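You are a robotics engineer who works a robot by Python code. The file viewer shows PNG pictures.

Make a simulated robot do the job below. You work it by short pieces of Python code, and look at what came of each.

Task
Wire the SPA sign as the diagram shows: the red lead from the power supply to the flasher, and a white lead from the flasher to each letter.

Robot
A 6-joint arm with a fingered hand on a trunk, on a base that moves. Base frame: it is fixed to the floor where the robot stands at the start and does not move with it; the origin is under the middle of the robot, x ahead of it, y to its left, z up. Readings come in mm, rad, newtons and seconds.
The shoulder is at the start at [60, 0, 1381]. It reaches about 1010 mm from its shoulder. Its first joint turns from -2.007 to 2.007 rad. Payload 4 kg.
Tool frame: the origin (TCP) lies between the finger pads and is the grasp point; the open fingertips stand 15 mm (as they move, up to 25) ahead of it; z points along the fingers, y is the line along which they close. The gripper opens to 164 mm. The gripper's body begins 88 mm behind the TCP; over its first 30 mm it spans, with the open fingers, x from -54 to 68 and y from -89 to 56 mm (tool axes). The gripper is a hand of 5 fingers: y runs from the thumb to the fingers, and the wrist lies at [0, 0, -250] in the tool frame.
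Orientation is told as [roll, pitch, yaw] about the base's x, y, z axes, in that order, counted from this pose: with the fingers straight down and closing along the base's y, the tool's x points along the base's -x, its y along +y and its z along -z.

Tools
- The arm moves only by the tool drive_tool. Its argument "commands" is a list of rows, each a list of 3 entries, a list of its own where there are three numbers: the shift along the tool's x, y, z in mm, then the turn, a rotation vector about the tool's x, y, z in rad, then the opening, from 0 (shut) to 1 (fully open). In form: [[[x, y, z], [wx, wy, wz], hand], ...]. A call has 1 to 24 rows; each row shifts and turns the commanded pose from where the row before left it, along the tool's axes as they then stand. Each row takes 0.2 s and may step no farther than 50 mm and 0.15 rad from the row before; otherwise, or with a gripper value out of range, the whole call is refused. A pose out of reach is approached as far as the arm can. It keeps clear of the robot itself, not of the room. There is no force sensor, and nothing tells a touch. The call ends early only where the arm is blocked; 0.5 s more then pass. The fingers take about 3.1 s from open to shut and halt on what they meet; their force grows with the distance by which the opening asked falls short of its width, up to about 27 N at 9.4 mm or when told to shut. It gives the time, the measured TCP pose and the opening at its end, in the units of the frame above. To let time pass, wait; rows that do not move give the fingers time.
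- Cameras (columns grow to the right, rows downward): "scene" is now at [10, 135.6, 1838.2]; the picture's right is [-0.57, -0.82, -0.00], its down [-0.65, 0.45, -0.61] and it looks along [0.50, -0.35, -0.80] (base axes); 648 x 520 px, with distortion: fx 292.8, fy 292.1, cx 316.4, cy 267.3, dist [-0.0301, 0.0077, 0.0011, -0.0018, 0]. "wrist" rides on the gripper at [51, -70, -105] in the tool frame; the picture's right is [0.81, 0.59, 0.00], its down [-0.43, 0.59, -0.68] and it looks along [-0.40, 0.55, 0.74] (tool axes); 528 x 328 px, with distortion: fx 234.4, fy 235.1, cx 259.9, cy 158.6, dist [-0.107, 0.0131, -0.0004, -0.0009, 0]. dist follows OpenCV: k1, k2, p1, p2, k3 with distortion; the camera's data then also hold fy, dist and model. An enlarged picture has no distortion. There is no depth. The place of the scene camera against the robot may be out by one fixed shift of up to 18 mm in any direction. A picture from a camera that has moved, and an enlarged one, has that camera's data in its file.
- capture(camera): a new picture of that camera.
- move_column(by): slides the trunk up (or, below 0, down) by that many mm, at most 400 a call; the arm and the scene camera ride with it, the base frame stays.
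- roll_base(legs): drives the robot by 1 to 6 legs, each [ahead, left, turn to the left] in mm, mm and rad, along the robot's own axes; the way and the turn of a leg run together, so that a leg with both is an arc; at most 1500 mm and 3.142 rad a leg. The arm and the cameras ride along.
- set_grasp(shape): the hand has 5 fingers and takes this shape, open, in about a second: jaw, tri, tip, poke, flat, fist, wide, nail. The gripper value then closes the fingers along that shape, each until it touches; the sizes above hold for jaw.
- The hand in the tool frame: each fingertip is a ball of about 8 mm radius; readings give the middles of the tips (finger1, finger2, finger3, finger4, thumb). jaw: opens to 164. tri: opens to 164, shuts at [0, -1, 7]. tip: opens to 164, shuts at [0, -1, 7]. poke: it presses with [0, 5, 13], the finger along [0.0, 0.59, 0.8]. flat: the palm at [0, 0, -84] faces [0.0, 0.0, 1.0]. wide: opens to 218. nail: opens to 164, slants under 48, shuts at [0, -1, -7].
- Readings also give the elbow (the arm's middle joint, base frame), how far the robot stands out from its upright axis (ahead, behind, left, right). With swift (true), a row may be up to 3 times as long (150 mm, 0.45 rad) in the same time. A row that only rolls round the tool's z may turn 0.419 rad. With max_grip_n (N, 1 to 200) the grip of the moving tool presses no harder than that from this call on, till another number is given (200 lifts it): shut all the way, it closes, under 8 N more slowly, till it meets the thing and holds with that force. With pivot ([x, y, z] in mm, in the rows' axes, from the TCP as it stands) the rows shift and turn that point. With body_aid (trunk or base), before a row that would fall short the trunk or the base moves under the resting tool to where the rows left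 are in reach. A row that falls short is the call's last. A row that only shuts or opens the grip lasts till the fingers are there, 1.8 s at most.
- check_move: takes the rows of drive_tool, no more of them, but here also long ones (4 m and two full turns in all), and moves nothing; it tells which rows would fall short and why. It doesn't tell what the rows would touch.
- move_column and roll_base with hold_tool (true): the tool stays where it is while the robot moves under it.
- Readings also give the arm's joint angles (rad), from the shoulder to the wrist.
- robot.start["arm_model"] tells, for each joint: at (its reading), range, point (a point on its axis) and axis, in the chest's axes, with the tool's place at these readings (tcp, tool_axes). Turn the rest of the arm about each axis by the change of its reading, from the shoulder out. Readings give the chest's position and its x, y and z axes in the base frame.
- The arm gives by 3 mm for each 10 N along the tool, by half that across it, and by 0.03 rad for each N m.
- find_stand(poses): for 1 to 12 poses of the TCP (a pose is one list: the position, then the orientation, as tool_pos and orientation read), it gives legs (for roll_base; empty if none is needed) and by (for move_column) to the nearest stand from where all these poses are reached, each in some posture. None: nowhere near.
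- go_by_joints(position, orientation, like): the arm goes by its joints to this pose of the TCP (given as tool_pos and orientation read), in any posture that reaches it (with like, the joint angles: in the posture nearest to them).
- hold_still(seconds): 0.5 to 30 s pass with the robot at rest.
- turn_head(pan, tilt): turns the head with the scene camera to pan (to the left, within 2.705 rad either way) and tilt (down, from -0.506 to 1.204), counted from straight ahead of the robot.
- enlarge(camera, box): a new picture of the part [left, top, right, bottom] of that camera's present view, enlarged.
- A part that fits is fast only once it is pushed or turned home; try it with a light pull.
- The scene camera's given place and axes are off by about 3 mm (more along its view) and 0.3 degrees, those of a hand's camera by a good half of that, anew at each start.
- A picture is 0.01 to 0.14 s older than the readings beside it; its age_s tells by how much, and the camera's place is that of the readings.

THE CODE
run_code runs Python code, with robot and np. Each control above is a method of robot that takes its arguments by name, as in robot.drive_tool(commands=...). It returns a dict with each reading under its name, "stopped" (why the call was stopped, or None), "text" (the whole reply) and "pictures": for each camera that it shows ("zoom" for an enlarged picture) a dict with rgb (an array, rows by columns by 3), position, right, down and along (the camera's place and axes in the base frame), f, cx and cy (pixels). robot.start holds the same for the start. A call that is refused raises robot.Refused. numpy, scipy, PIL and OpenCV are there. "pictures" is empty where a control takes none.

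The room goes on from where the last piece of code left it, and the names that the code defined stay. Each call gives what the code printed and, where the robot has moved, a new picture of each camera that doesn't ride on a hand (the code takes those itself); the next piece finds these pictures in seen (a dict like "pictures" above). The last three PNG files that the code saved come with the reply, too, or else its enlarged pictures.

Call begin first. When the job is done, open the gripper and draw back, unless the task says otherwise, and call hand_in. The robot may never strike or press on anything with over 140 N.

Request:
begin()

```text
The code runs in /workdir/runs/start0.
clock: 0.0
tool_pos: [153.2, -439.0, 1277.5]
orientation: [0.002, 0.001, 0.0]
gripper_width: 164.1
shape: jaw
fingertips: [[85.3, -28.3, 7.0], [52.9, 73.3, 7.6], [-53.2, 72.4, 6.6], [-85.2, -27.7, 7.3], [0.1, -89.8, 6.7]]
joint angles: [1.36, 0.152, 0.0, 2.016, 0.0, 0.974, -2.93]
elbow: [79.2, -89.7, 1725.9]
trunk travel left (down, up): [-909.0, 81.0]
robot x, y, heading: [3.0, -1.7, 0.005]
stands out: [308.0, 308.0, 308.0, 538.0]
chest position: [-0.6, -0.3, 1381.1]
chest axes: [[1.0, 0.0, 0.0], [0.0, 1.0, 0.0005], [0.0, -0.0005, 1.0]]
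head pan, tilt: [-0.609, 0.92]
at 0 s; pictures: scene
```

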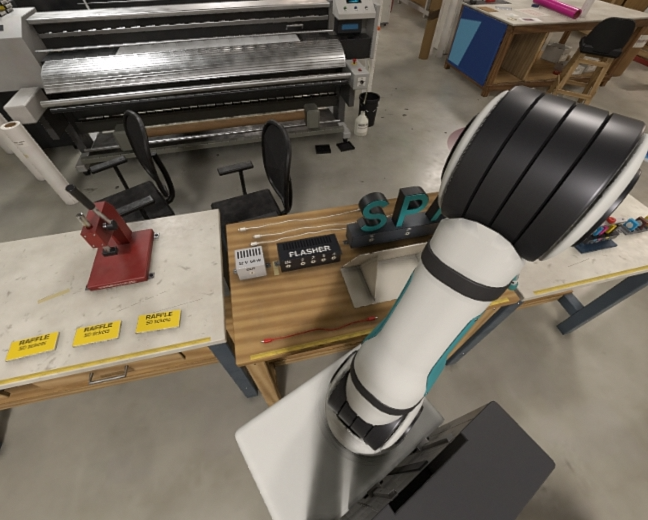

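```python
import json
print({k:v for k,v in robot.start.items() if k not in ('pictures','text')})
r=robot.enlarge(camera="scene", box=[220,180,440,370])
print(r['text'])
r=robot.capture(camera="wrist")
from PIL import Image
Image.fromarray(r['pictures']['wrist']['rgb']).save('w.png')
print({k:v for k,v in r['pictures']['wrist'].items() if k!='rgb'})
r=robot.enlarge(camera="scene", box=[220,180,440,370])
Image.fromarray(r['pictures']['zoom']['rgb']).save('z.png')
print({k:v for k,v in r['pictures']['zoom'].items() if k!='rgb'}, r['pictures']['zoom']['rgb'].shape)
```

```text
{'stopped': None, 'clock': 0.0, 'tool_pos': [153.2, -439.0, 1277.5], 'orientation': [0.002, 0.001, 0.0], 'gripper_width': 164.1, 'shape': 'jaw', 'fingertips': [[85.3, -28.3, 7.0], [52.9, 73.3, 7.6], [-53.2, 72.4, 6.6], [-85.2, -27.7, 7.3], [0.1, -89.8, 6.7]], 'joint angles': [1.36, 0.152, 0.0, 2.016, 0.0, 0.974, -2.93], 'elbow': [79.2, -89.7, 1725.9], 'trunk travel left (down, up)': [-909.0, 81.0], 'robot x, y, heading': [3.0, -1.7, 0.005], 'stands out': [308.0, 308.0, 308.0, 538.0], 'chest position': [-0.6, -0.3, 1381.1], 'chest axes': [[1.0, 0.0, 0.0], [0.0, 1.0, 0.0005], [0.0, -0.0005, 1.0]], 'head pan, tilt': [-0.609, 0.92], 'arm_model': {'at': [1.36031, 0.15219, 0.0, 2.01551, -0.00052, 0.97389, -2.93058], 'range': [[-1.95477, 1.95477], [-0.31416, 2.70526], [0.0, 0.0], [0.03491, 2.56563], [-2.86234, 2.86234], [-1.41372, 1.41372], [-3.00197, 3.00197]], 'point': [[60.0, 0.7, -99.7], [60.0, 0.7, 0.3], [63.4, -14.9, 104.9], [79.3, -89.0, 343.1], [106.2, -215.1, 302.7], [153.7, -437.5, 148.4], [153.7, -437.6, 78.4]], 'axis': [[0.0, -0.0005, -1.0], [0.9779, 0.2089, -0.0001], [0.0, 0.0, 0.0], [0.9779, 0.2089, -0.0001], [0.1727, -0.8092, -0.5616], [0.9779, 0.2091, -0.0005], [-0.0004, -0.0008, -1.0]], 'slides':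 [False, False, False, False, False, False, False], 'tcp': [153.6, -437.7, -101.7], 'tool_axes': [[-1.0, 0.0003, 0.0004], [0.0003, 1.0, -0.0008], [-0.0004, -0.0008, -1.0]]}}
2.70 times; it has an f, cx and cy of its own
{'position': array([ 103.5, -508.8, 1383.4]), 'right': array([-8.088e-01,  5.879e-01, -3.000e-04]), 'down': array([0.4326, 0.5954, 0.677 ]), 'along': array([ 0.3982,  0.5475, -0.736 ]), 'f': 234.4, 'cx': 259.9, 'cy': 158.6, 'fy': 235.1, 'dist': array([-0.107 ,  0.0131, -0.0004, -0.0009,  0.    ]), 'model': 'radial', 'age_s': 0.024}
{'position': array([  10. ,  135.6, 1838.2]), 'right': array([-5.716e-01, -8.206e-01, -5.000e-04]), 'down': array([-0.6525,  0.4549, -0.606 ]), 'along': array([ 0.4975, -0.3461, -0.7954]), 'f': 791.6, 'cx': 285.8, 'cy': 239.1, 'age_s': 0.018} (520, 648, 3)
at 0 s; pictures: w.png, z.png
```

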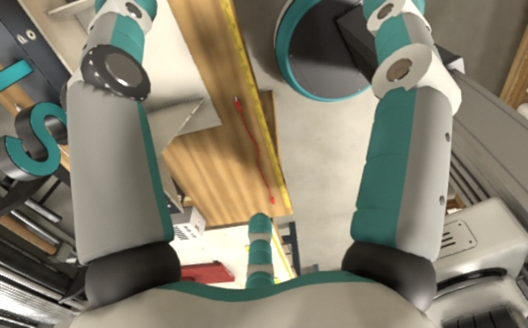

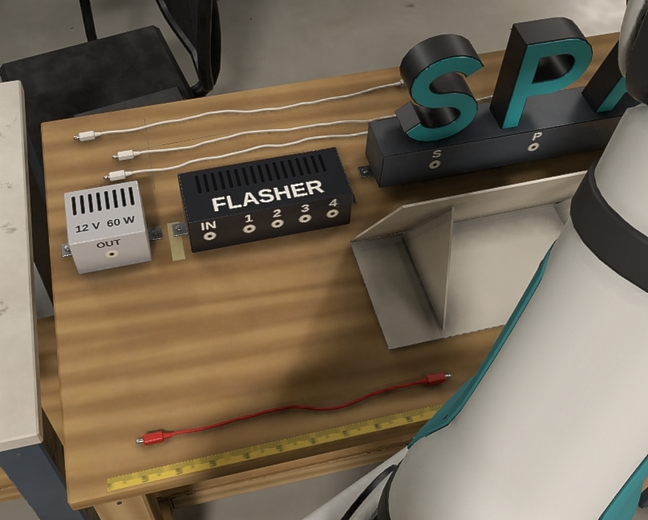

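```python
import cv2, time
from scipy.spatial.transform import Rotation as Rot
np.set_printoptions(precision=3, suppress=True, linewidth=160)
R0=np.diag([-1.,1,-1])
def o2R(o): return Rot.from_euler('xyz',o).as_matrix()@R0
def R2o(R): return Rot.from_matrix(R@R0.T).as_euler('xyz')
def KD(p):
    K=np.array([[p['f'],0,p['cx']],[0,p.get('fy',p['f']),p['cy']],[0,0,1.]])
    return K,np.array(p.get('dist',np.zeros(5)),float)
def ray(p,u,v):
    K,D=KD(p)
    n=cv2.undistortPointsIter(np.array([[[u,v]]],float),K,D,None,None,(3,50,1e-9))[0,0]
    d=np.array(p['along'])+n[0]*np.array(p['right'])+n[1]*np.array(p['down'])
    return np.array(p['position'],float),d/np.linalg.norm(d)
def onz(p,u,v,z):
    o,d=ray(p,u,v); return o+d*(z-o[2])/d[2]
def proj(p,X):
    K,D=KD(p); X=np.atleast_2d(np.array(X,float))-np.array(p['position'])
    C=X@np.array([p['right'],p['down'],p['along']]).T
    return cv2.projectPoints(C,np.zeros(3),np.zeros(3),K,D)[0][:,0]
def tri(obs):
    A=np.zeros((3,3));b=np.zeros(3);rs=[]
    for p,u,v in obs:
        o,d=ray(p,u,v);M=np.eye(3)-np.outer(d,d);A+=M;b+=M@o;rs.append((o,M))
    X=np.linalg.solve(A,b)
    return X,[round(float(np.linalg.norm(M@(X-o))),1) for o,M in rs]
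def save(p,name,s=1):
    im=Image.fromarray(p['rgb'])
    if s!=1: im=im.resize((int(im.width*s),int(im.height*s)),Image.LANCZOS)
    im.save(name)
def zoom(cam,box,name=None):
    p=robot.enlarge(camera=cam,box=[int(b) for b in box])['pictures']['zoom']
    if name: save(p,name)
    return p
def cap(cam,name=None,s=1):
    p=robot.capture(camera=cam)['pictures'][cam]
    if name: save(p,name,s)
    return p
S0=robot.start['pictures']['scene']; Z0=r['pictures']['zoom']
for uv in [(226,225),(236,366),(520,300),(430,193)]:
    print(uv,onz(S0,*uv,800))
r=robot.turn_head(pan=-1.2,tilt=0.8)
print(r['text'])
cap('scene','a.png',1.5)
r=robot.turn_head(pan=0.5,tilt=0.8)
cap('scene','b.png',1.5)
r=robot.turn_head(pan=-0.6,tilt=0.92)
```

```text
(226, 225) [1139.167  -96.887  800.   ]
(236, 366) [459.947 170.851 800.   ]
(520, 300) [  33.199 -915.552  800.   ]
(430, 193) [  725.636 -1136.484   800.   ]
clock: 1.4
tool_pos: [152.8, -439.0, 1277.4]
orientation: [0.003, 0.001, 0.0]
gripper_width: 164.1
shape: jaw
fingertips: [[85.3, -28.3, 7.0], [52.9, 73.3, 7.6], [-53.2, 72.4, 6.6], [-85.2, -27.7, 7.3], [0.1, -89.8, 6.7]]
joint angles: [1.361, 0.152, 0.0, 2.016, 0.0, 0.974, -2.932]
elbow: [79.2, -89.7, 1725.9]
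trunk travel left (down, up): [-909.0, 81.0]
robot x, y, heading: [3.0, -1.7, 0.005]
stands out: [308.0, 308.0, 308.0, 538.0]
chest position: [-0.7, -0.4, 1381.1]
chest axes: [[1.0, 0.0, 0.0], [0.0, 1.0, 0.0006], [0.0, -0.0006, 1.0]]
head pan, tilt: [-1.203, 0.799]
at 5 s; pictures: scene, a.png, b.png
```

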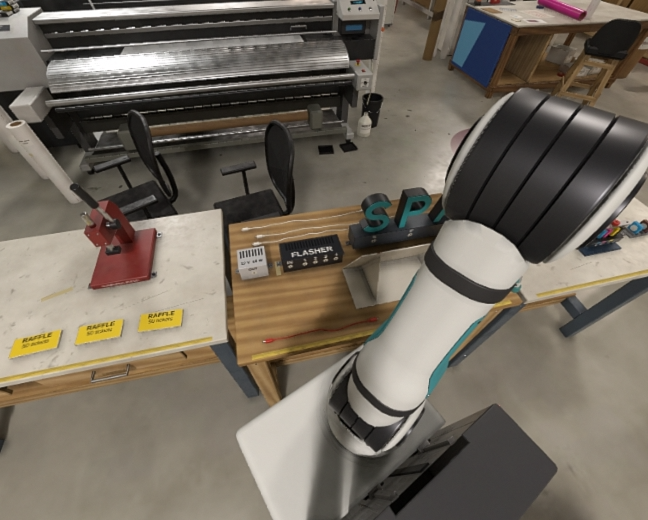

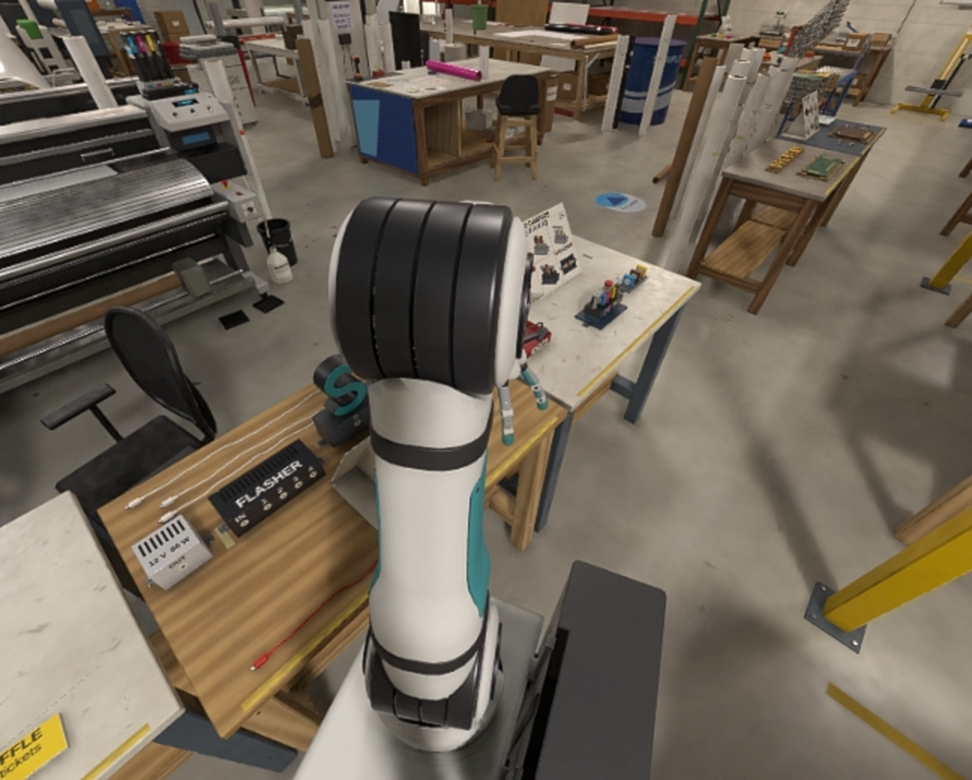

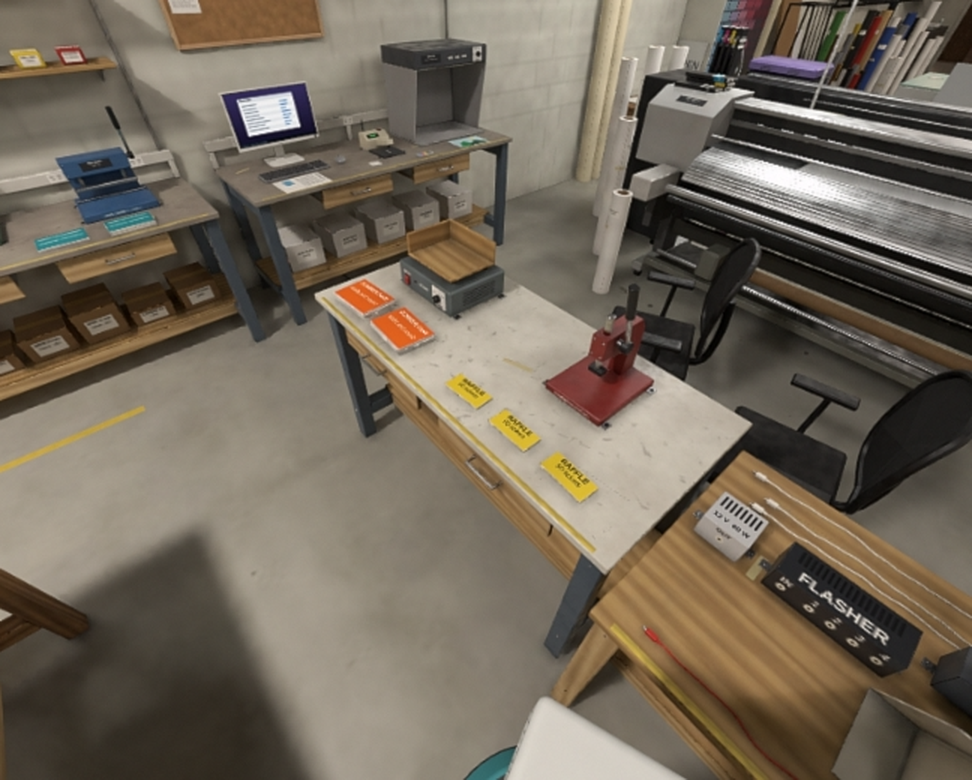

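```python
ST={'r':r,'g':1.0}
def upd(r):
    if 'tool_pos' in r: ST['r']=r
    return r
def cur():
    r=ST['r']; return np.array(r['tool_pos'],float),o2R(r['orientation'])
def rows_to(poses,g=None,step=40,astep=0.12,start=None):
    p,R=start if start is not None else cur()
    rows=[]
    for q in poses:
        p1,R1=np.array(q[0],float),q[1]
        gg=q[2] if len(q)>2 else (ST['g'] if g is None else g)
        w=Rot.from_matrix(R.T@R1).as_rotvec()
        n=max(1,int(np.ceil(max(np.linalg.norm(p1-p)/step,np.linalg.norm(w)/astep))))
        dp=(p1-p)/n; dR=Rot.from_rotvec(w/n).as_matrix()
        for i in range(n):
            rows.append([[float(x) for x in R.T@dp],[float(x) for x in w/n],float(gg)])
            R=R@dR; p=p+dp
    return rows
def drive(rows,**kw):
    for i in range(0,len(rows),24):
        r=upd(robot.drive_tool(commands=rows[i:i+24],**kw))
        ST['g']=rows[i:i+24][-1][2]
        if r['stopped']:
            print('STOPPED',r['stopped']); break
    return r
def show(r=None):
    r=r or ST['r']
    print('t',r['clock'],'pos',r['tool_pos'],'ori',r['orientation'],'w',r['gripper_width'],'q',r['joint angles'],'base',r['robot x, y, heading'],'chest',r['chest position'])
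def Rz(a): return Rot.from_euler('z',a).as_matrix()
p,R=cur(); c=np.array([60,0,0.])
poses=[(c+Rz(a)@(p-c),Rz(a)@R) for a in np.linspace(0.1,2.6,26)]
rows=rows_to(poses,step=49,astep=0.14)
print(len(rows))
print(robot.check_move(commands=rows[:24])['text'])
r=drive(rows); show()
print(r['text'])
S1=cap('scene','a.png',1.5)
```

```text
26
every row is in reach
fingertips at the last pose, as now bent (base frame): [[370.0, 351.0, 1269.0], [278.0, 298.0, 1269.0], [200.0, 370.0, 1269.0], [245.0, 466.0, 1269.0], [349.0, 454.0, 1269.0]]
t 12.0 pos [207.4, 427.3, 1275.8] ori [0.007, 0.005, 2.597] w 164.1 q [-1.241, 0.162, 0.0, 2.007, -0.003, 0.977, -2.927] base [3.0, -1.7, 0.005] chest [1.1, 3.0, 1380.2]
clock: 12.0
tool_pos: [207.4, 427.3, 1275.8]
orientation: [0.007, 0.005, 2.597]
gripper_width: 164.1
shape: jaw
fingertips: [[86.2, -28.3, 7.6], [52.9, 73.3, 7.6], [-53.2, 72.4, 6.6], [-85.2, -27.7, 7.3], [0.1, -89.8, 6.7]]
joint angles: [-1.241, 0.162, 0.0, 2.007, -0.003, 0.977, -2.927]
elbow: [91.0, 91.5, 1722.6]
joints allow a turn about the tool's z of: [5.934, 0.0]
trunk travel left (down, up): [-909.0, 81.0]
robot x, y, heading: [3.0, -1.7, 0.005]
stands out: [316.0, 308.0, 517.0, 308.0]
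chest position: [1.1, 3.0, 1380.2]
chest axes: [[1.0, -0.0001, -0.0004], [0.0001, 1.0, -0.002], [0.0004, 0.002, 1.0]]
head pan, tilt: [-0.599, 0.918]
at 12 s; pictures: scene, a.png
```

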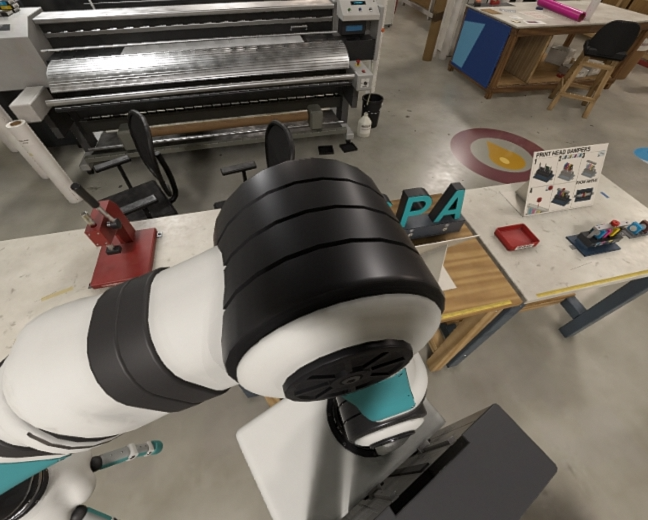

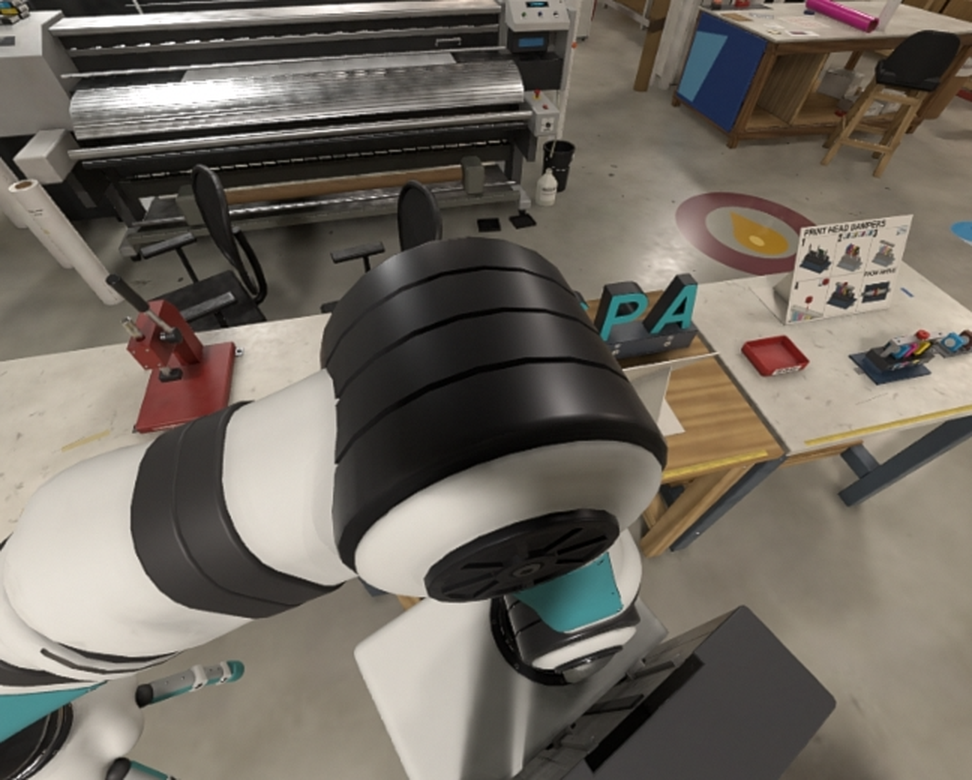

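```python
p,R=cur()
poses=[]
for a in np.linspace(0.1,3.1,28):
    q=c+Rz(-a)@(p-c)
    k=1+0.45*max(0,(a-2.2)/0.9)
    q[:2]=c[:2]+(q[:2]-c[:2])*k
    poses.append((q,Rz(-a)@R))
rows=rows_to(poses,step=49,astep=0.14)
print(len(rows))
r=drive(rows); show()
S1=cap('scene','a.png',1.5)
Z1=zoom('scene',[215,150,535,400],'z.png')
```

```text
55
t 25.8 pos [-125.8, -634.8, 1271.1] ori [0.012, 0.008, -0.498] w 164.1 q [1.852, 0.738, 0.0, 1.159, -0.007, 1.257, -2.923] base [3.0, -1.7, 0.005] chest [-1.2, -2.0, 1381.3]
at 26 s; pictures: scene, a.png, z.png
```

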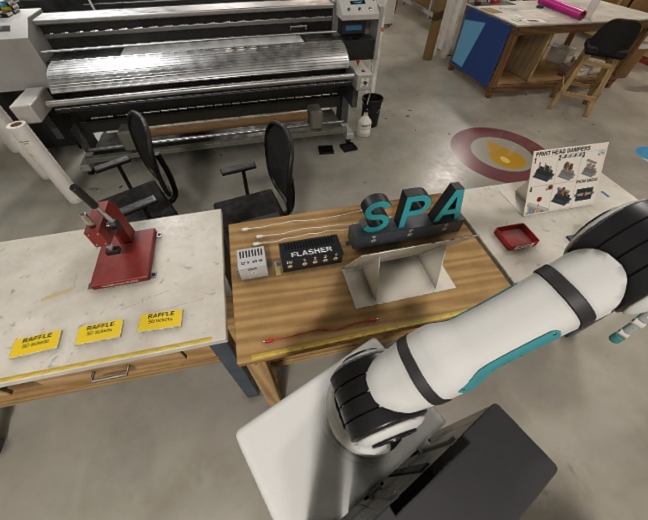

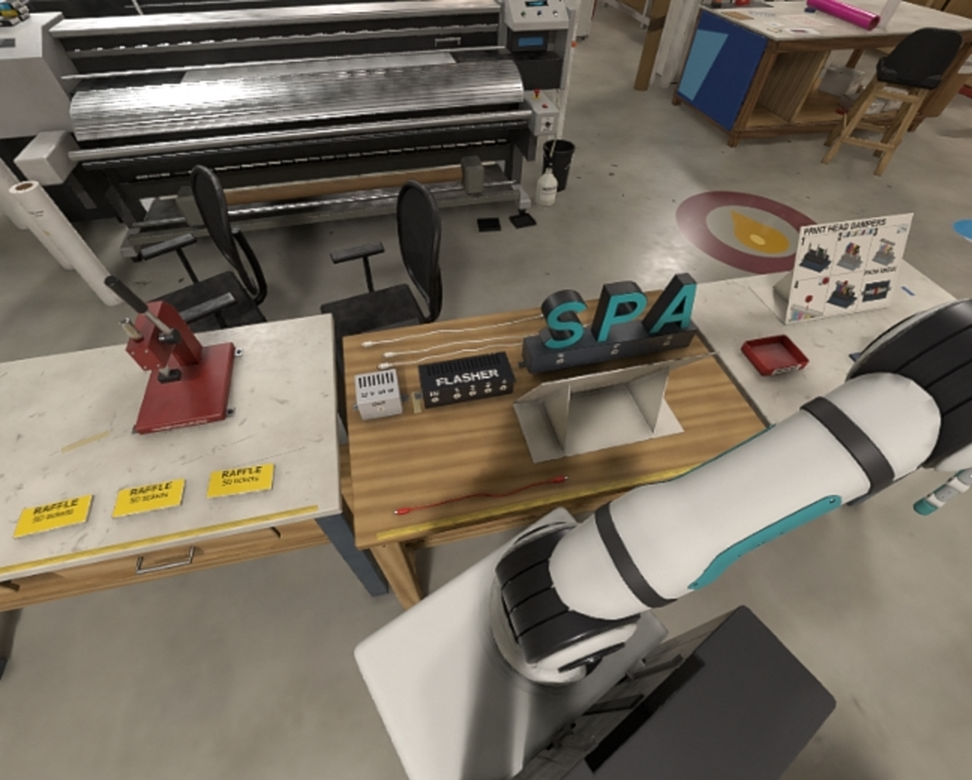

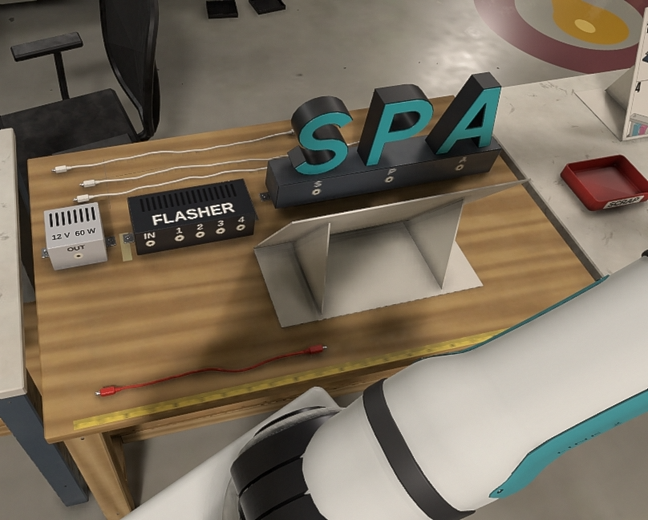

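```python
Za=zoom('scene',[232,210,340,297],'a.png')
Zb=zoom('scene',[335,170,485,290],'b.png')
Zc=zoom('scene',[255,290,390,370],'c.png')
```

```text
at 26 s; pictures: a.png, b.png, c.png
```

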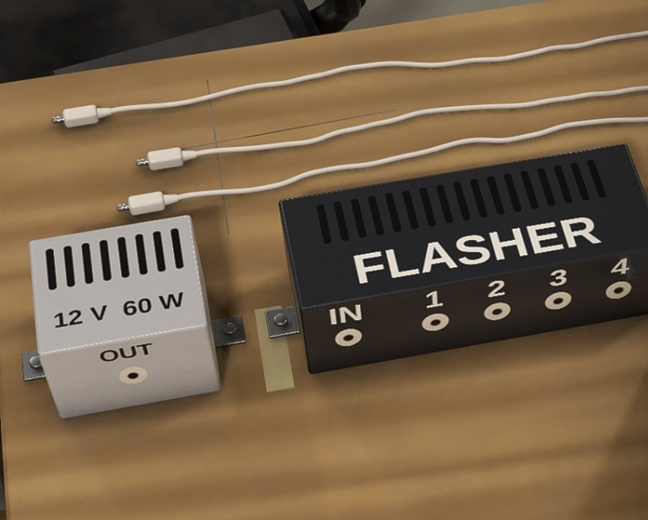

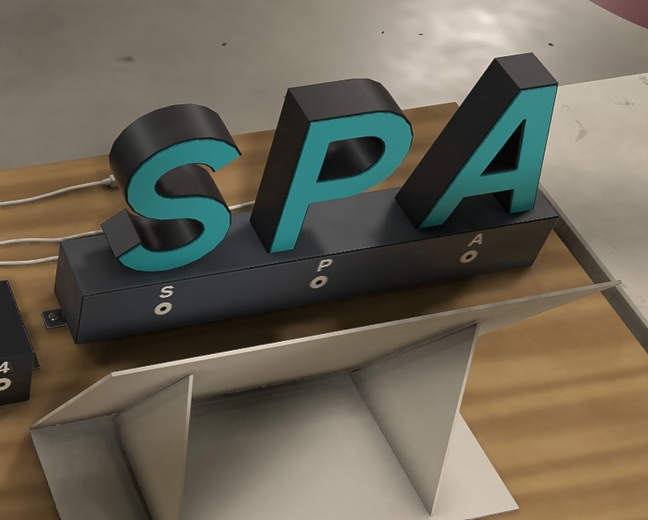

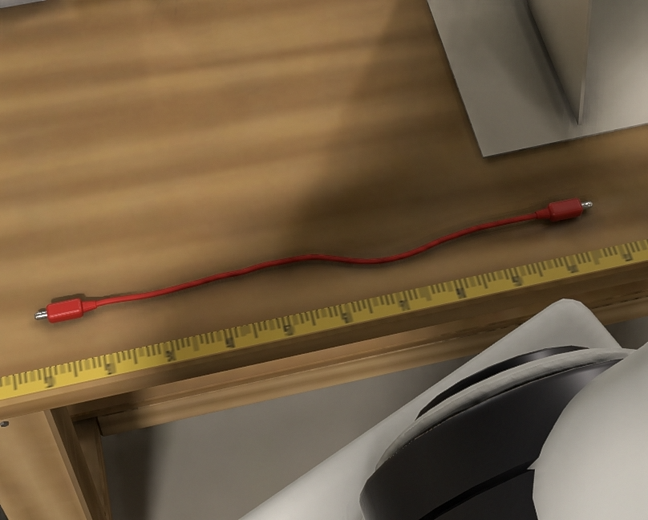

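```python
r=upd(robot.move_column(by=-300)); show()
S2=cap('scene')
save(S2,'a.png',1.5)
```

```text
t 30.0 pos [-127.1, -634.3, 971.8] ori [0.013, 0.011, -0.496] w 164.1 q [1.854, 0.74, 0.0, 1.155, -0.009, 1.257, -2.923] base [3.0, -1.7, 0.005] chest [-1.7, -2.1, 1081.1]
at 30 s; pictures: scene, a.png
```

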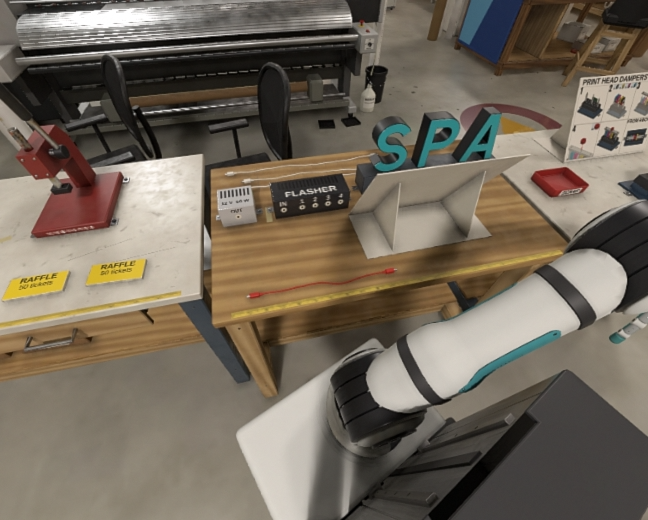

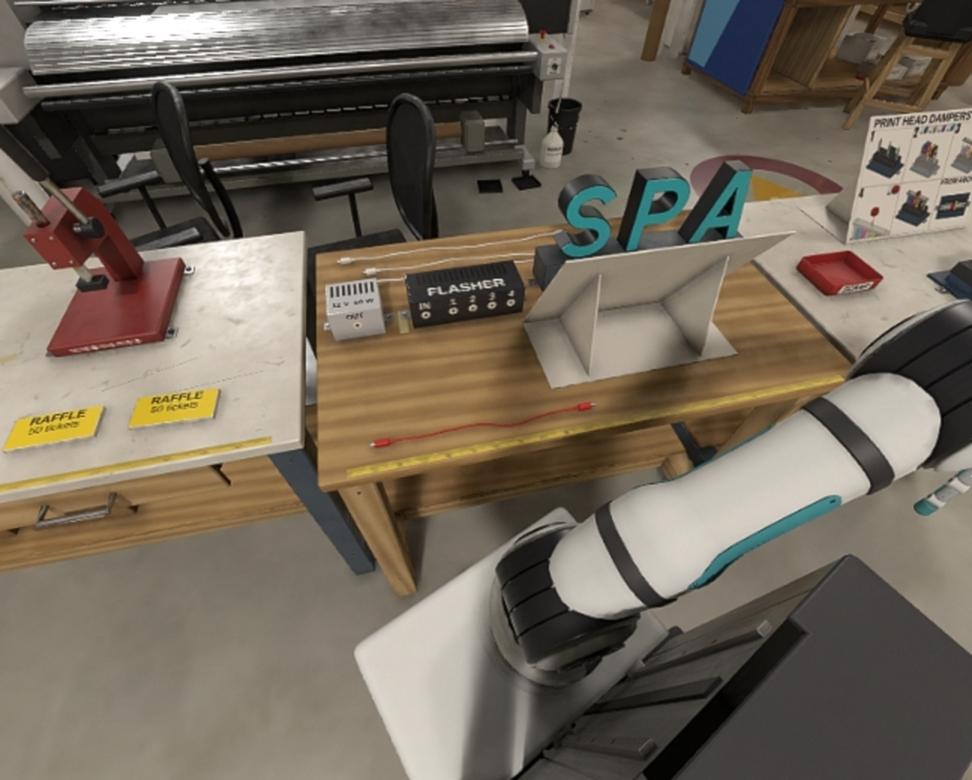

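```python
Za2=zoom('scene',[210,140,355,256],'a.png')
Zb2=zoom('scene',[340,105,535,262],'b.png')
Zc2=zoom('scene',[240,240,405,340],'c.png')
```

```text
at 30 s; pictures: a.png, b.png, c.png
```

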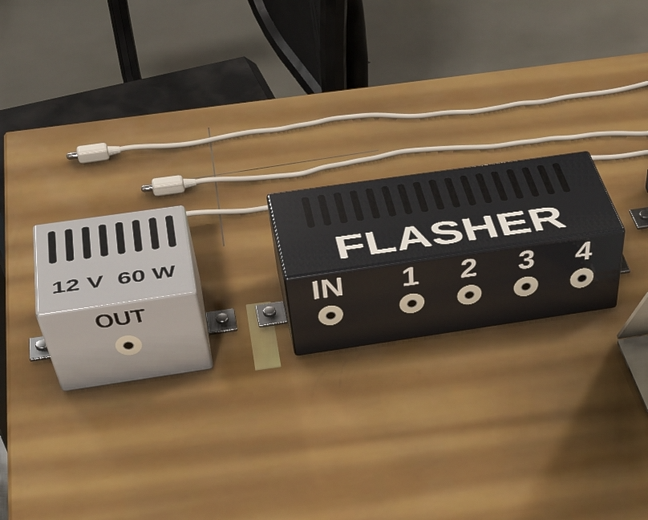

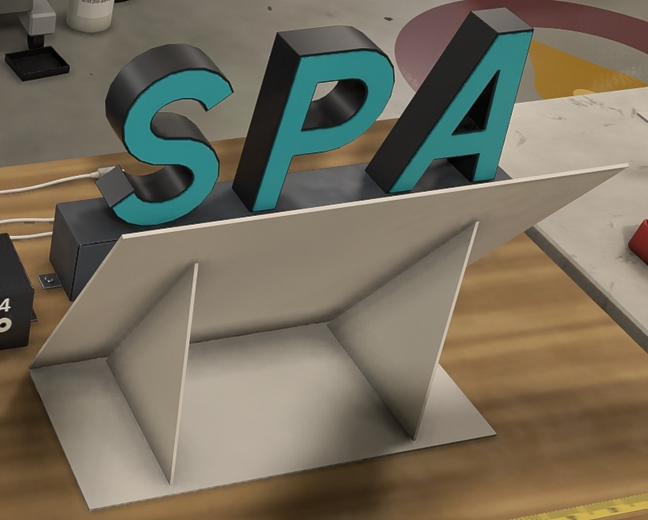

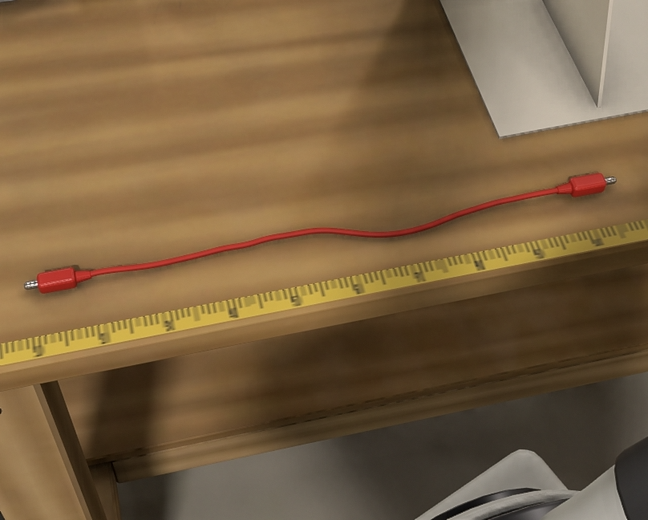

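```python
P={}
P['OUT']=tri([(Za,133,375.5),(Za2,128,345.5)])
P['IN']=tri([(Za,348,337.5),(Za2,330.5,315)])
P['1']=tri([(Za,435,322.5),(Za2,411.5,303)])
P['2']=tri([(Za,497,311.5),(Za2,469,294.5)])
P['3']=tri([(Za,558,300.5),(Za2,525.5,286)])
P['4']=tri([(Za,618.5,290),(Za2,582,278)])
P['psu_bl']=tri([(Za,62,418),(Za2,65,390)])
P['psu_br']=tri([(Za,220,390),(Za2,213,368)])
P['psu_tl_back']=tri([(Za,30,241),(Za2,34,226)])
P['psu_tr_back']=tri([(Za,191,216),(Za2,184,206)])
P['fl_bl']=tri([(Za,310,373),(Za2,296,355)])
P['fl_tl_back']=tri([(Za,279,200),(Za2,267,195)])
P['fl_tr_back']=tri([(Za,627,144),(Za2,588,152)])
P['tape']=tri([(Za,267,391),(Za2,256,370)])
P['w1tip']=tri([(Za,52,120),(Za2,67,156)])
P['w2tip']=tri([(Za,136,162),(Za2,141,189)])
P['card_tl']=tri([(Zb,112,374),(Zb2,122,237)])
P['card_tr']=tri([(Zb,620,283),(Zb2,628,165)])
P['card_bl']=tri([(Zb,31,429),(Zb2,30,370)])
P['card_nr']=tri([(Zb,519,509),(Zb2,496,434)])
P['card_nl']=tri([(Zc,483,156),(Zc2,500,136)])
P['redL']=tri([(Zc,35,316),(Zc2,24,286)])
P['redR']=tri([(Zc,592,204),(Zc2,616,179)])
P['Atop']=tri([(Zb,556,85),(Zb2,533,31)])
P['Ptop']=tri([(Zb,289,88),(Zb2,277,33)])
P['sign_tl_back']=tri([(Zb,61,241),(Zb2,56,205)])
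P['sign_bl']=tri([(Zb,77,344),(Zb2,72,300)])
for k,v in P.items(): print(k,v)
```

```text
OUT (array([717.457, -46.72 , 903.635]), [0.6, 0.6])
IN (array([ 663.208, -181.594,  904.424]), [0.8, 0.8])
1 (array([ 640.371, -236.913,  905.038]), [0.8, 0.8])
2 (array([ 624.744, -277.24 ,  904.625]), [0.7, 0.7])
3 (array([ 609.316, -317.441,  904.23 ]), [0.7, 0.7])
4 (array([ 593.506, -357.765,  903.69 ]), [0.8, 0.8])
psu_bl (array([738.129,   2.23 , 869.648]), [1.1, 1.1])
psu_br (array([698.754, -97.753, 868.81 ]), [1.2, 1.2])
psu_tl_back (array([830.255, -33.374, 941.493]), [0.7, 0.7])
psu_tr_back (array([ 786.795, -133.568,  943.584]), [0.5, 0.5])
fl_bl (array([ 677.255, -156.179,  867.668]), [0.8, 0.8])
fl_tl_back (array([ 768.59 , -192.284,  939.86 ]), [0.7, 0.7])
fl_tr_back (array([ 674.859, -422.751,  940.586]), [0.4, 0.4])
tape (array([ 682.181, -124.61 ,  865.461]), [0.9, 0.9])
w1tip (array([ 994.625, -112.383,  875.184]), [0.8, 0.8])
w2tip (array([ 921.027, -146.32 ,  872.136]), [0.5, 0.5])
card_tl (array([ 413.411, -311.031, 1130.767]), [0.7, 0.7])
card_tr (array([ 259.542, -695.88 , 1132.897]), [0.8, 0.8])
card_bl (array([ 556.469, -368.152,  864.319]), [0.8, 0.8])
card_nr (array([ 222.734, -681.958,  871.26 ]), [0.4, 0.4])
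card_nl (array([ 375.082, -294.213,  870.804]), [1.2, 1.2])
redL (array([457.269,  59.194, 869.391]), [0.4, 0.4])
redR (array([ 293.456, -333.473,  877.258]), [1.0, 1.0])
Atop (array([ 462.165, -890.128, 1108.64 ]), [1.5, 1.5])
Ptop (array([ 600.56 , -682.154, 1108.172]), [0.7, 0.7])
sign_tl_back (array([ 693.123, -504.754,  934.476]), [0.5, 0.5])
sign_bl (array([ 611.313, -468.687,  873.943]), [1.0, 1.0])
at 30 s; pictures: none, as the robot has not moved
```

```python
TH=-0.377
RT=Rz(TH)
def T(X): return (RT.T@np.array(X,float))   # base -> table (a,b,z)
def B(X): return (RT@np.array(X,float))
def ona(p,u,v,a):
    o,d=ray(p,u,v); o=T(o); d=T(d); return o+d*(a-o[0])/d[0]
for k,v in P.items(): print(k,T(v[0]))
for uv in [(47,438),(28,158),(456,97),(598,279),(500,335)]:
    print(uv,T(onz(Z1,*uv,869)))
for uv in [(163,308),(318.5,282),(469,257)]:
    o,d=ray(Zb,*uv); print(T(o+d*(904-o[2])/d[2]))
print('w3',T(onz(Za,118,208,875)), 'w1 right',T(onz(Zb,112,181,875)))
r=upd(robot.move_column(by=300)); show()
ims=[]
for s in ['tri','tip','nail','fist','poke','flat']:
    r=upd(robot.set_grasp(shape=s)); print(s,r['fingertips'],r['gripper_width'])
    ims.append(cap('wrist')['rgb'])
Image.fromarray(np.vstack([np.hstack(ims[0:2]),np.hstack(ims[2:4]),np.hstack(ims[4:6])])).save('a.png')
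```

```text
OUT [684.272 220.681 903.635]
IN [683.484  75.307 904.424]
1 [682.615  15.466 905.038]
2 [682.931 -27.782 904.625]
3 [683.386 -70.839 904.23 ]
4 [ 683.531 -114.151  903.69 ]
psu_bl [685.472 273.803 869.648]
psu_br [685.669 166.346 868.81 ]
psu_tl_back [784.235 274.614 941.493]
psu_tr_back [780.712 165.457 943.584]
fl_bl [687.188 104.109 867.668]
fl_tl_back [785.401 104.162 939.86 ]
fl_tr_back [ 783.094 -144.625  940.586]
tape [680.147 135.274 865.461]
w1tip [966.148 261.663 875.184]
w2tip [910.212 203.016 872.136]
card_tl [ 498.879 -136.999 1130.767]
card_tr [ 497.492 -551.465 1132.897]
card_bl [ 652.919 -137.443  864.319]
card_nr [ 458.144 -552.07   871.26 ]
card_nl [ 457.05  -135.471  870.804]
redL [403.366 223.372 869.391]
redR [ 395.61  -202.024  877.258]
Atop [ 757.394 -657.479 1108.64 ]
Ptop [ 809.508 -413.162 1108.172]
sign_tl_back [ 830.264 -214.145  934.476]
sign_bl [ 740.922 -210.728  873.943]
(47, 438) [342.798 310.983 869.   ]
(28, 158) [1025.891  314.633  869.   ]
(456, 97) [1008.817 -780.033  869.   ]
(598, 279) [ 423.542 -785.784  869.   ]
(500, 335) [ 352.135 -528.617  869.   ]
[ 744.104 -298.85   904.   ]
[ 743.182 -468.029  904.   ]
[ 742.037 -637.29   904.   ]
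w3 [863.516 220.675 875.   ] w1 right [ 968.43 -321.03  875.  ]
t 34.1 pos [-126.4, -634.0, 1270.7] ori [0.013, 0.011, -0.496] w 164.1 q [1.854, 0.738, 0.0, 1.162, -0.009, 1.253, -2.923] base [3.0, -1.7, 0.005] chest [-2.0, -1.8, 1380.3]
tri [[111.4, -35.6, -10.0], [52.9, 73.3, 7.6], [-53.2, 72.4, 6.6], [-111.0, -36.3, -9.9], [0.1, -89.8, 6.7]] 164.1
tip [[112.5, -37.0, -10.6], [52.9, 73.3, 7.6], [-53.2, 72.4, 6.6], [-111.7, -37.4, -10.9], [0.1, -89.8, 6.7]] 163.8
nail [[112.5, -37.0, -10.6], [52.9, 73.3, 7.6], [-53.2, 72.4, 6.6], [-111.7, -37.4, -10.9], [0.1, -89.8, 6.7]] 163.8
fist [[-15.9, -13.1, -21.3], [4.1, -16.4, -10.0], [2.3, -3.6, -12.3], [-2.8, 3.3, -1.1], [0.5, 19.3, -32.4]] 0.0
poke [[23.4, -8.5, -28.1], [15.4, 20.3, -31.1], [-15.3, 19.9, -31.2], [-24.7, -8.1, -31.7], [0.1, 4.8, 3.3]] 0.0
flat [[27.4, -5.5, 14.6], [15.4, 21.6, 16.2], [-13.8, 22.5, 14.8], [-28.6, -3.4, 16.5], [-0.3, 23.9, -8.9]] 0.0
at 41 s; pictures: scene, a.png
```

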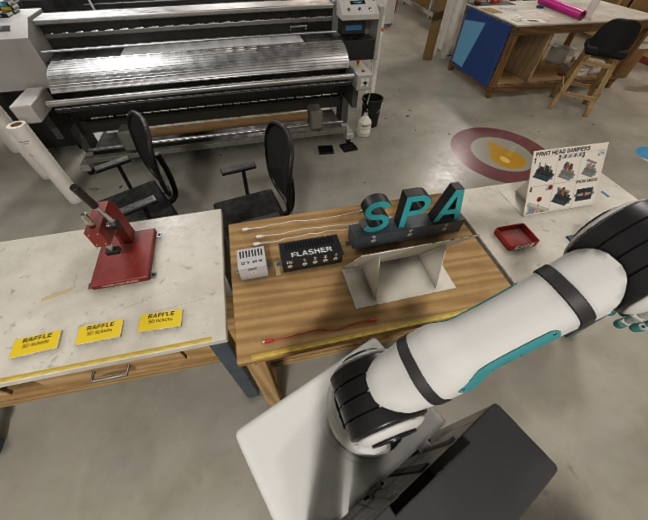

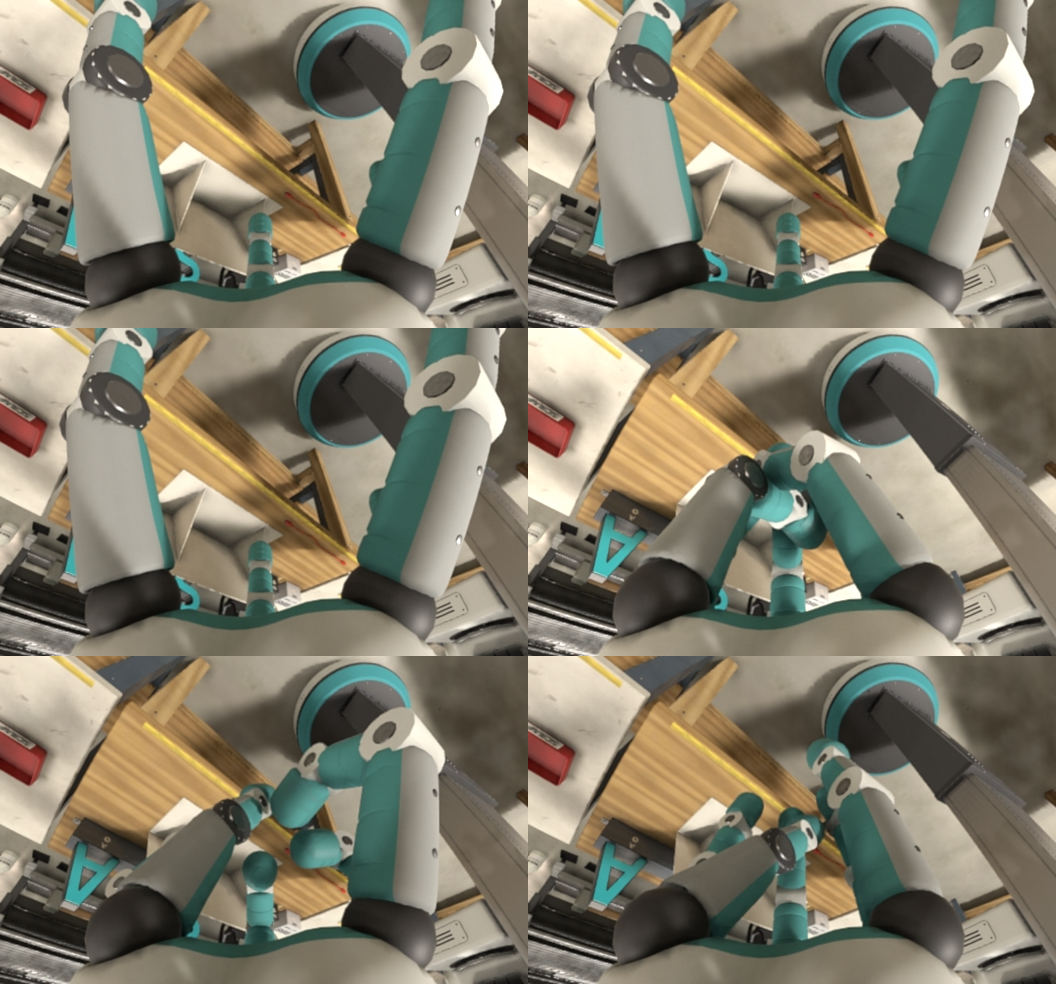

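```python
def grip(g,n=1,**kw):
    r=upd(robot.drive_tool(commands=[[[0,0,0],[0,0,0],float(g)]]*n,**kw)); ST['g']=float(g); return r
ims=[]
for s in ['jaw','tri','tip','nail']:
    r=upd(robot.set_grasp(shape=s))
    for g in [0.5,0.25,0.15,0.08,0.0]:
        r=grip(g,2); print(s,g,r['fingertips'],r['gripper_width'])
        if g in (0.25,0.08): ims.append(cap('wrist')['rgb'])
Image.fromarray(np.vstack([np.hstack(ims[i:i+2]) for i in range(0,8,2)])).save('a.png')
show()
```

```text
jaw 0.5 [[46.4, -15.2, 6.4], [28.5, 39.6, 5.8], [-28.6, 39.6, 5.4], [-46.0, -15.1, 6.5], [-0.6, -49.3, 7.1]] 81.8
jaw 0.25 [[27.5, -9.1, 6.9], [17.9, 23.7, 7.3], [-17.1, 22.3, 5.7], [-26.3, -8.6, 6.7], [0.2, -28.8, 6.5]] 40.8
jaw 0.15 [[15.0, -4.7, 4.5], [8.6, 12.4, 4.7], [-9.1, 13.3, 4.6], [-13.8, -5.0, 4.1], [-0.1, -17.4, 4.9]] 26.0
jaw 0.08 [[13.5, -4.7, 6.4], [7.9, 10.7, 7.2], [-9.1, 11.4, 7.0], [-13.2, -2.9, 5.8], [0.2, -14.4, 6.8]] 12.3
jaw 0.0 [[7.8, -2.0, 7.8], [3.8, 6.3, 10.6], [-4.5, 6.9, 12.1], [-8.5, -1.4, 10.1], [-0.3, -7.4, 7.1]] 0.0
tri 0.5 [[112.6, -36.7, -10.9], [28.2, 39.6, 8.3], [-28.2, 38.4, 5.6], [-111.6, -35.9, -10.0], [-0.5, -49.6, 6.8]] 82.1
tri 0.25 [[110.2, -35.5, -9.6], [17.3, 22.8, 7.3], [-16.8, 23.6, 6.4], [-113.7, -37.6, -10.6], [-0.6, -27.1, 6.8]] 40.9
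tri 0.15 [[110.7, -35.9, -10.4], [12.2, 16.0, 6.9], [-11.9, 16.9, 6.9], [-112.8, -35.4, -10.8], [-0.3, -19.9, 6.5]] 23.9
tri 0.08 [[112.1, -35.9, -8.7], [8.6, 11.9, 6.8], [-8.8, 12.5, 6.8], [-113.4, -36.9, -11.2], [-0.4, -14.9, 7.0]] 13.1
tri 0.0 [[104.8, -34.2, -4.4], [4.8, 3.9, 10.3], [-6.4, 3.3, 8.9], [-105.7, -33.8, -5.3], [-0.1, -3.7, 4.7]] 0.1
tip 0.5 [[112.6, -35.5, -9.4], [29.2, 39.3, 6.6], [-29.6, 39.0, 7.0], [-112.2, -35.8, -10.8], [-0.3, -49.3, 6.7]] 81.2
tip 0.25 [[113.2, -37.0, -10.6], [15.6, 23.1, 6.5], [-15.8, 22.4, 6.3], [-112.1, -35.7, -8.8], [0.2, -27.7, 6.3]] 41.3
tip 0.15 [[111.5, -35.1, -10.6], [12.2, 16.5, 5.0], [-12.4, 17.3, 7.1], [-112.1, -35.5, -9.6], [-0.3, -20.2, 6.4]] 25.9
tip 0.08 [[111.1, -35.6, -9.3], [8.1, 11.7, 6.2], [-8.2, 10.4, 5.8], [-111.1, -35.4, -9.4], [-0.4, -12.4, 5.3]] 12.7
tip 0.0 [[106.0, -34.2, -4.7], [5.8, 2.3, 9.4], [-4.6, 1.8, 10.0], [-106.2, -33.8, -5.0], [0.3, -6.3, 5.6]] 0.2
nail 0.5 [[109.8, -35.1, -8.5], [29.2, 39.1, 6.2], [-28.4, 39.2, 7.1], [-111.1, -36.1, -8.5], [0.0, -48.7, 7.8]] 81.6
nail 0.25 [[110.6, -35.8, -8.8], [15.9, 22.5, -8.4], [-16.8, 22.8, -7.2], [-112.8, -36.6, -10.8], [-0.3, -29.6, -7.0]] 40.1
nail 0.15 [[110.1, -36.6, -8.2], [12.4, 16.6, -6.5], [-11.7, 15.9, -8.0], [-112.8, -36.6, -10.8], [-0.4, -19.7, -6.9]] 24.1
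nail 0.08 [[110.1, -36.6, -8.2], [8.0, 12.2, -7.8], [-9.1, 11.7, -6.4], [-111.3, -36.3, -11.4], [-0.1, -15.2, -8.4]] 14.0
nail 0.0 [[102.3, -32.9, -2.1], [5.6, 3.9, -8.5], [-5.2, 4.1, -6.7], [-106.1, -34.0, -5.7], [-0.3, -4.9, -7.7]] 0.3
t 79.2 pos [-125.4, -633.8, 1272.0] ori [0.013, 0.011, -0.496] w 0.3 q [1.852, 0.738, 0.0, 1.161, -0.009, 1.255, -2.923] base [3.0, -1.7, 0.005] chest [-2.0, -1.9, 1380.3]
at 79 s; pictures: scene, a.png
```

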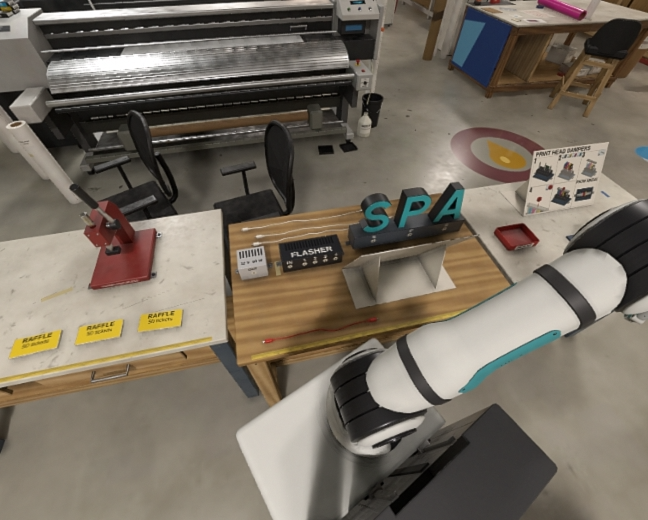

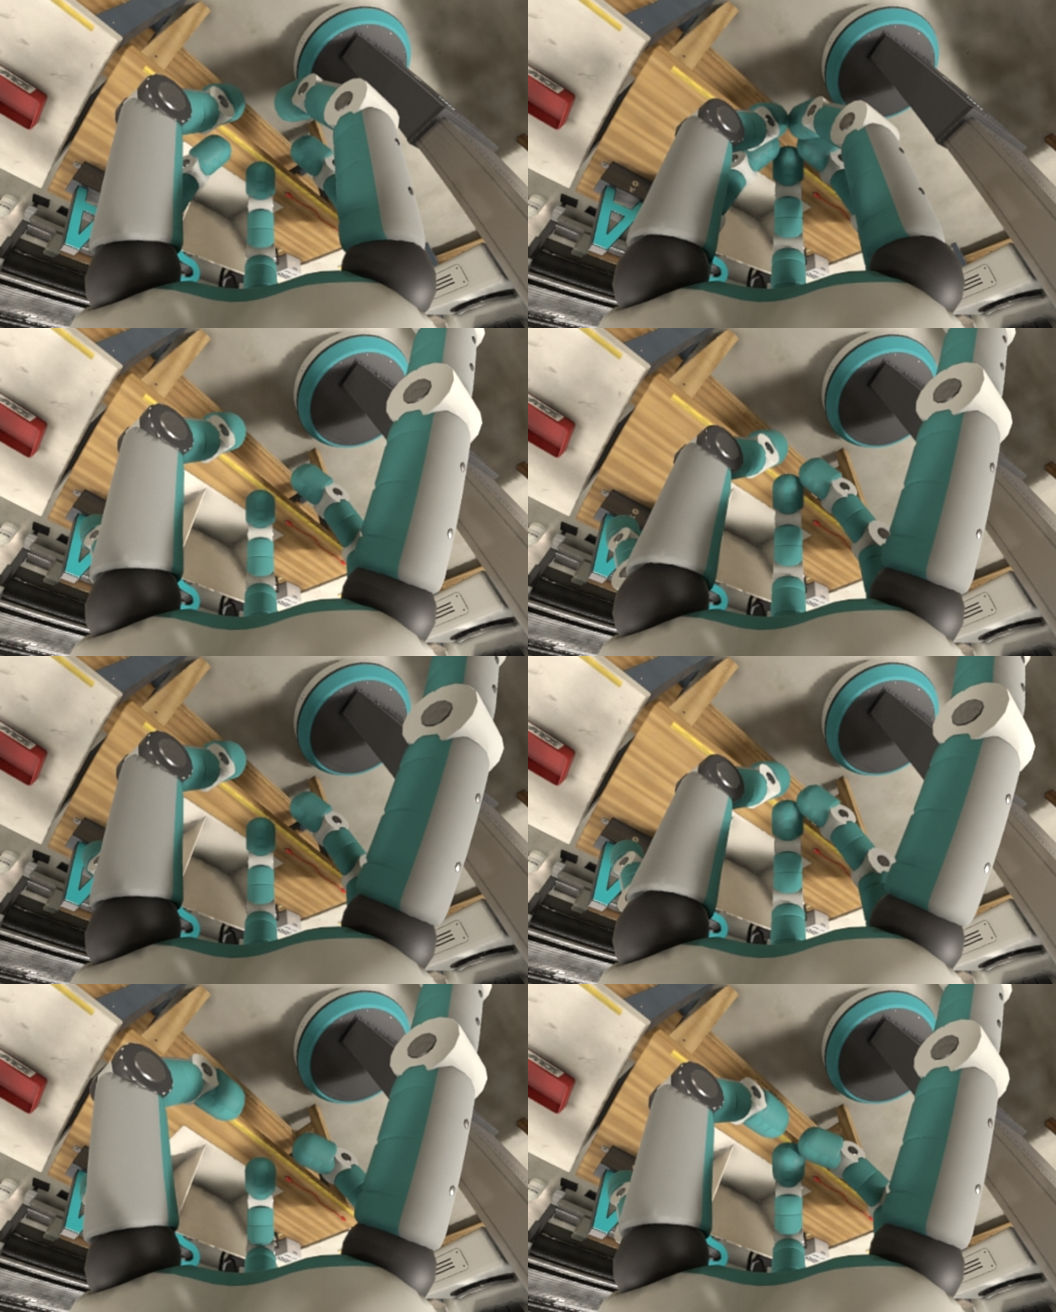

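```python
r=upd(robot.set_grasp(shape='jaw')); ST['g']=1.0
def Rdown(yaw): return Rz(yaw)@R0
p,R=cur()
# swing forward while rolling the wrist the allowed way
tgt=B([640,-345,1290]); 
a0=np.arctan2(p[1],p[0]-60); a1=np.arctan2(tgt[1],tgt[0]-60)
r0=np.hypot(p[1],p[0]-60); r1=np.hypot(tgt[1],tgt[0]-60)
y0=-0.496; y1=np.radians(104.4)-2*np.pi
print(a0,a1,r0,r1)
poses=[]
for t in np.linspace(0,1,37)[1:]:
    a=a0+(a1-a0)*t; rr=r0+(r1-r0)*t
    poses.append((np.array([60+rr*np.cos(a),rr*np.sin(a),1275+15*t]),Rdown(y0+(y1-y0)*t)))
rows=rows_to(poses,step=49,astep=0.14)
print(len(rows))
print(robot.check_move(commands=rows_to(poses[2::3],step=500,astep=1))['text'])
```

```text
-1.85537788511056 -0.938001424222704 660.3602047367784 689.970372800569
36
every row is in reach
fingertips at the last pose, as now bent (base frame): [[517.0, -633.0, 1284.0], [412.0, -626.0, 1283.0], [386.0, -523.0, 1282.0], [474.0, -467.0, 1283.0], [555.0, -535.0, 1282.0]]
at 80 s; pictures: scene
```

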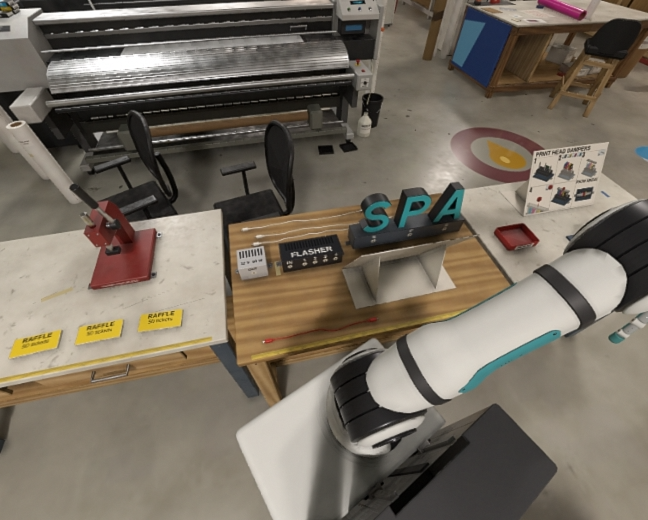

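```python
r=drive(rows); show()
W1=cap('wrist','a.png',2)
```

```text
t 89.2 pos [468.0, -557.2, 1289.1] ori [0.002, 0.004, 1.816] w 163.4 q [0.937, 0.82, 0.0, 0.977, -0.005, 1.34, 1.96] base [3.0, -1.7, 0.005] chest [3.1, -1.6, 1380.8]
at 89 s; pictures: scene, a.png
```

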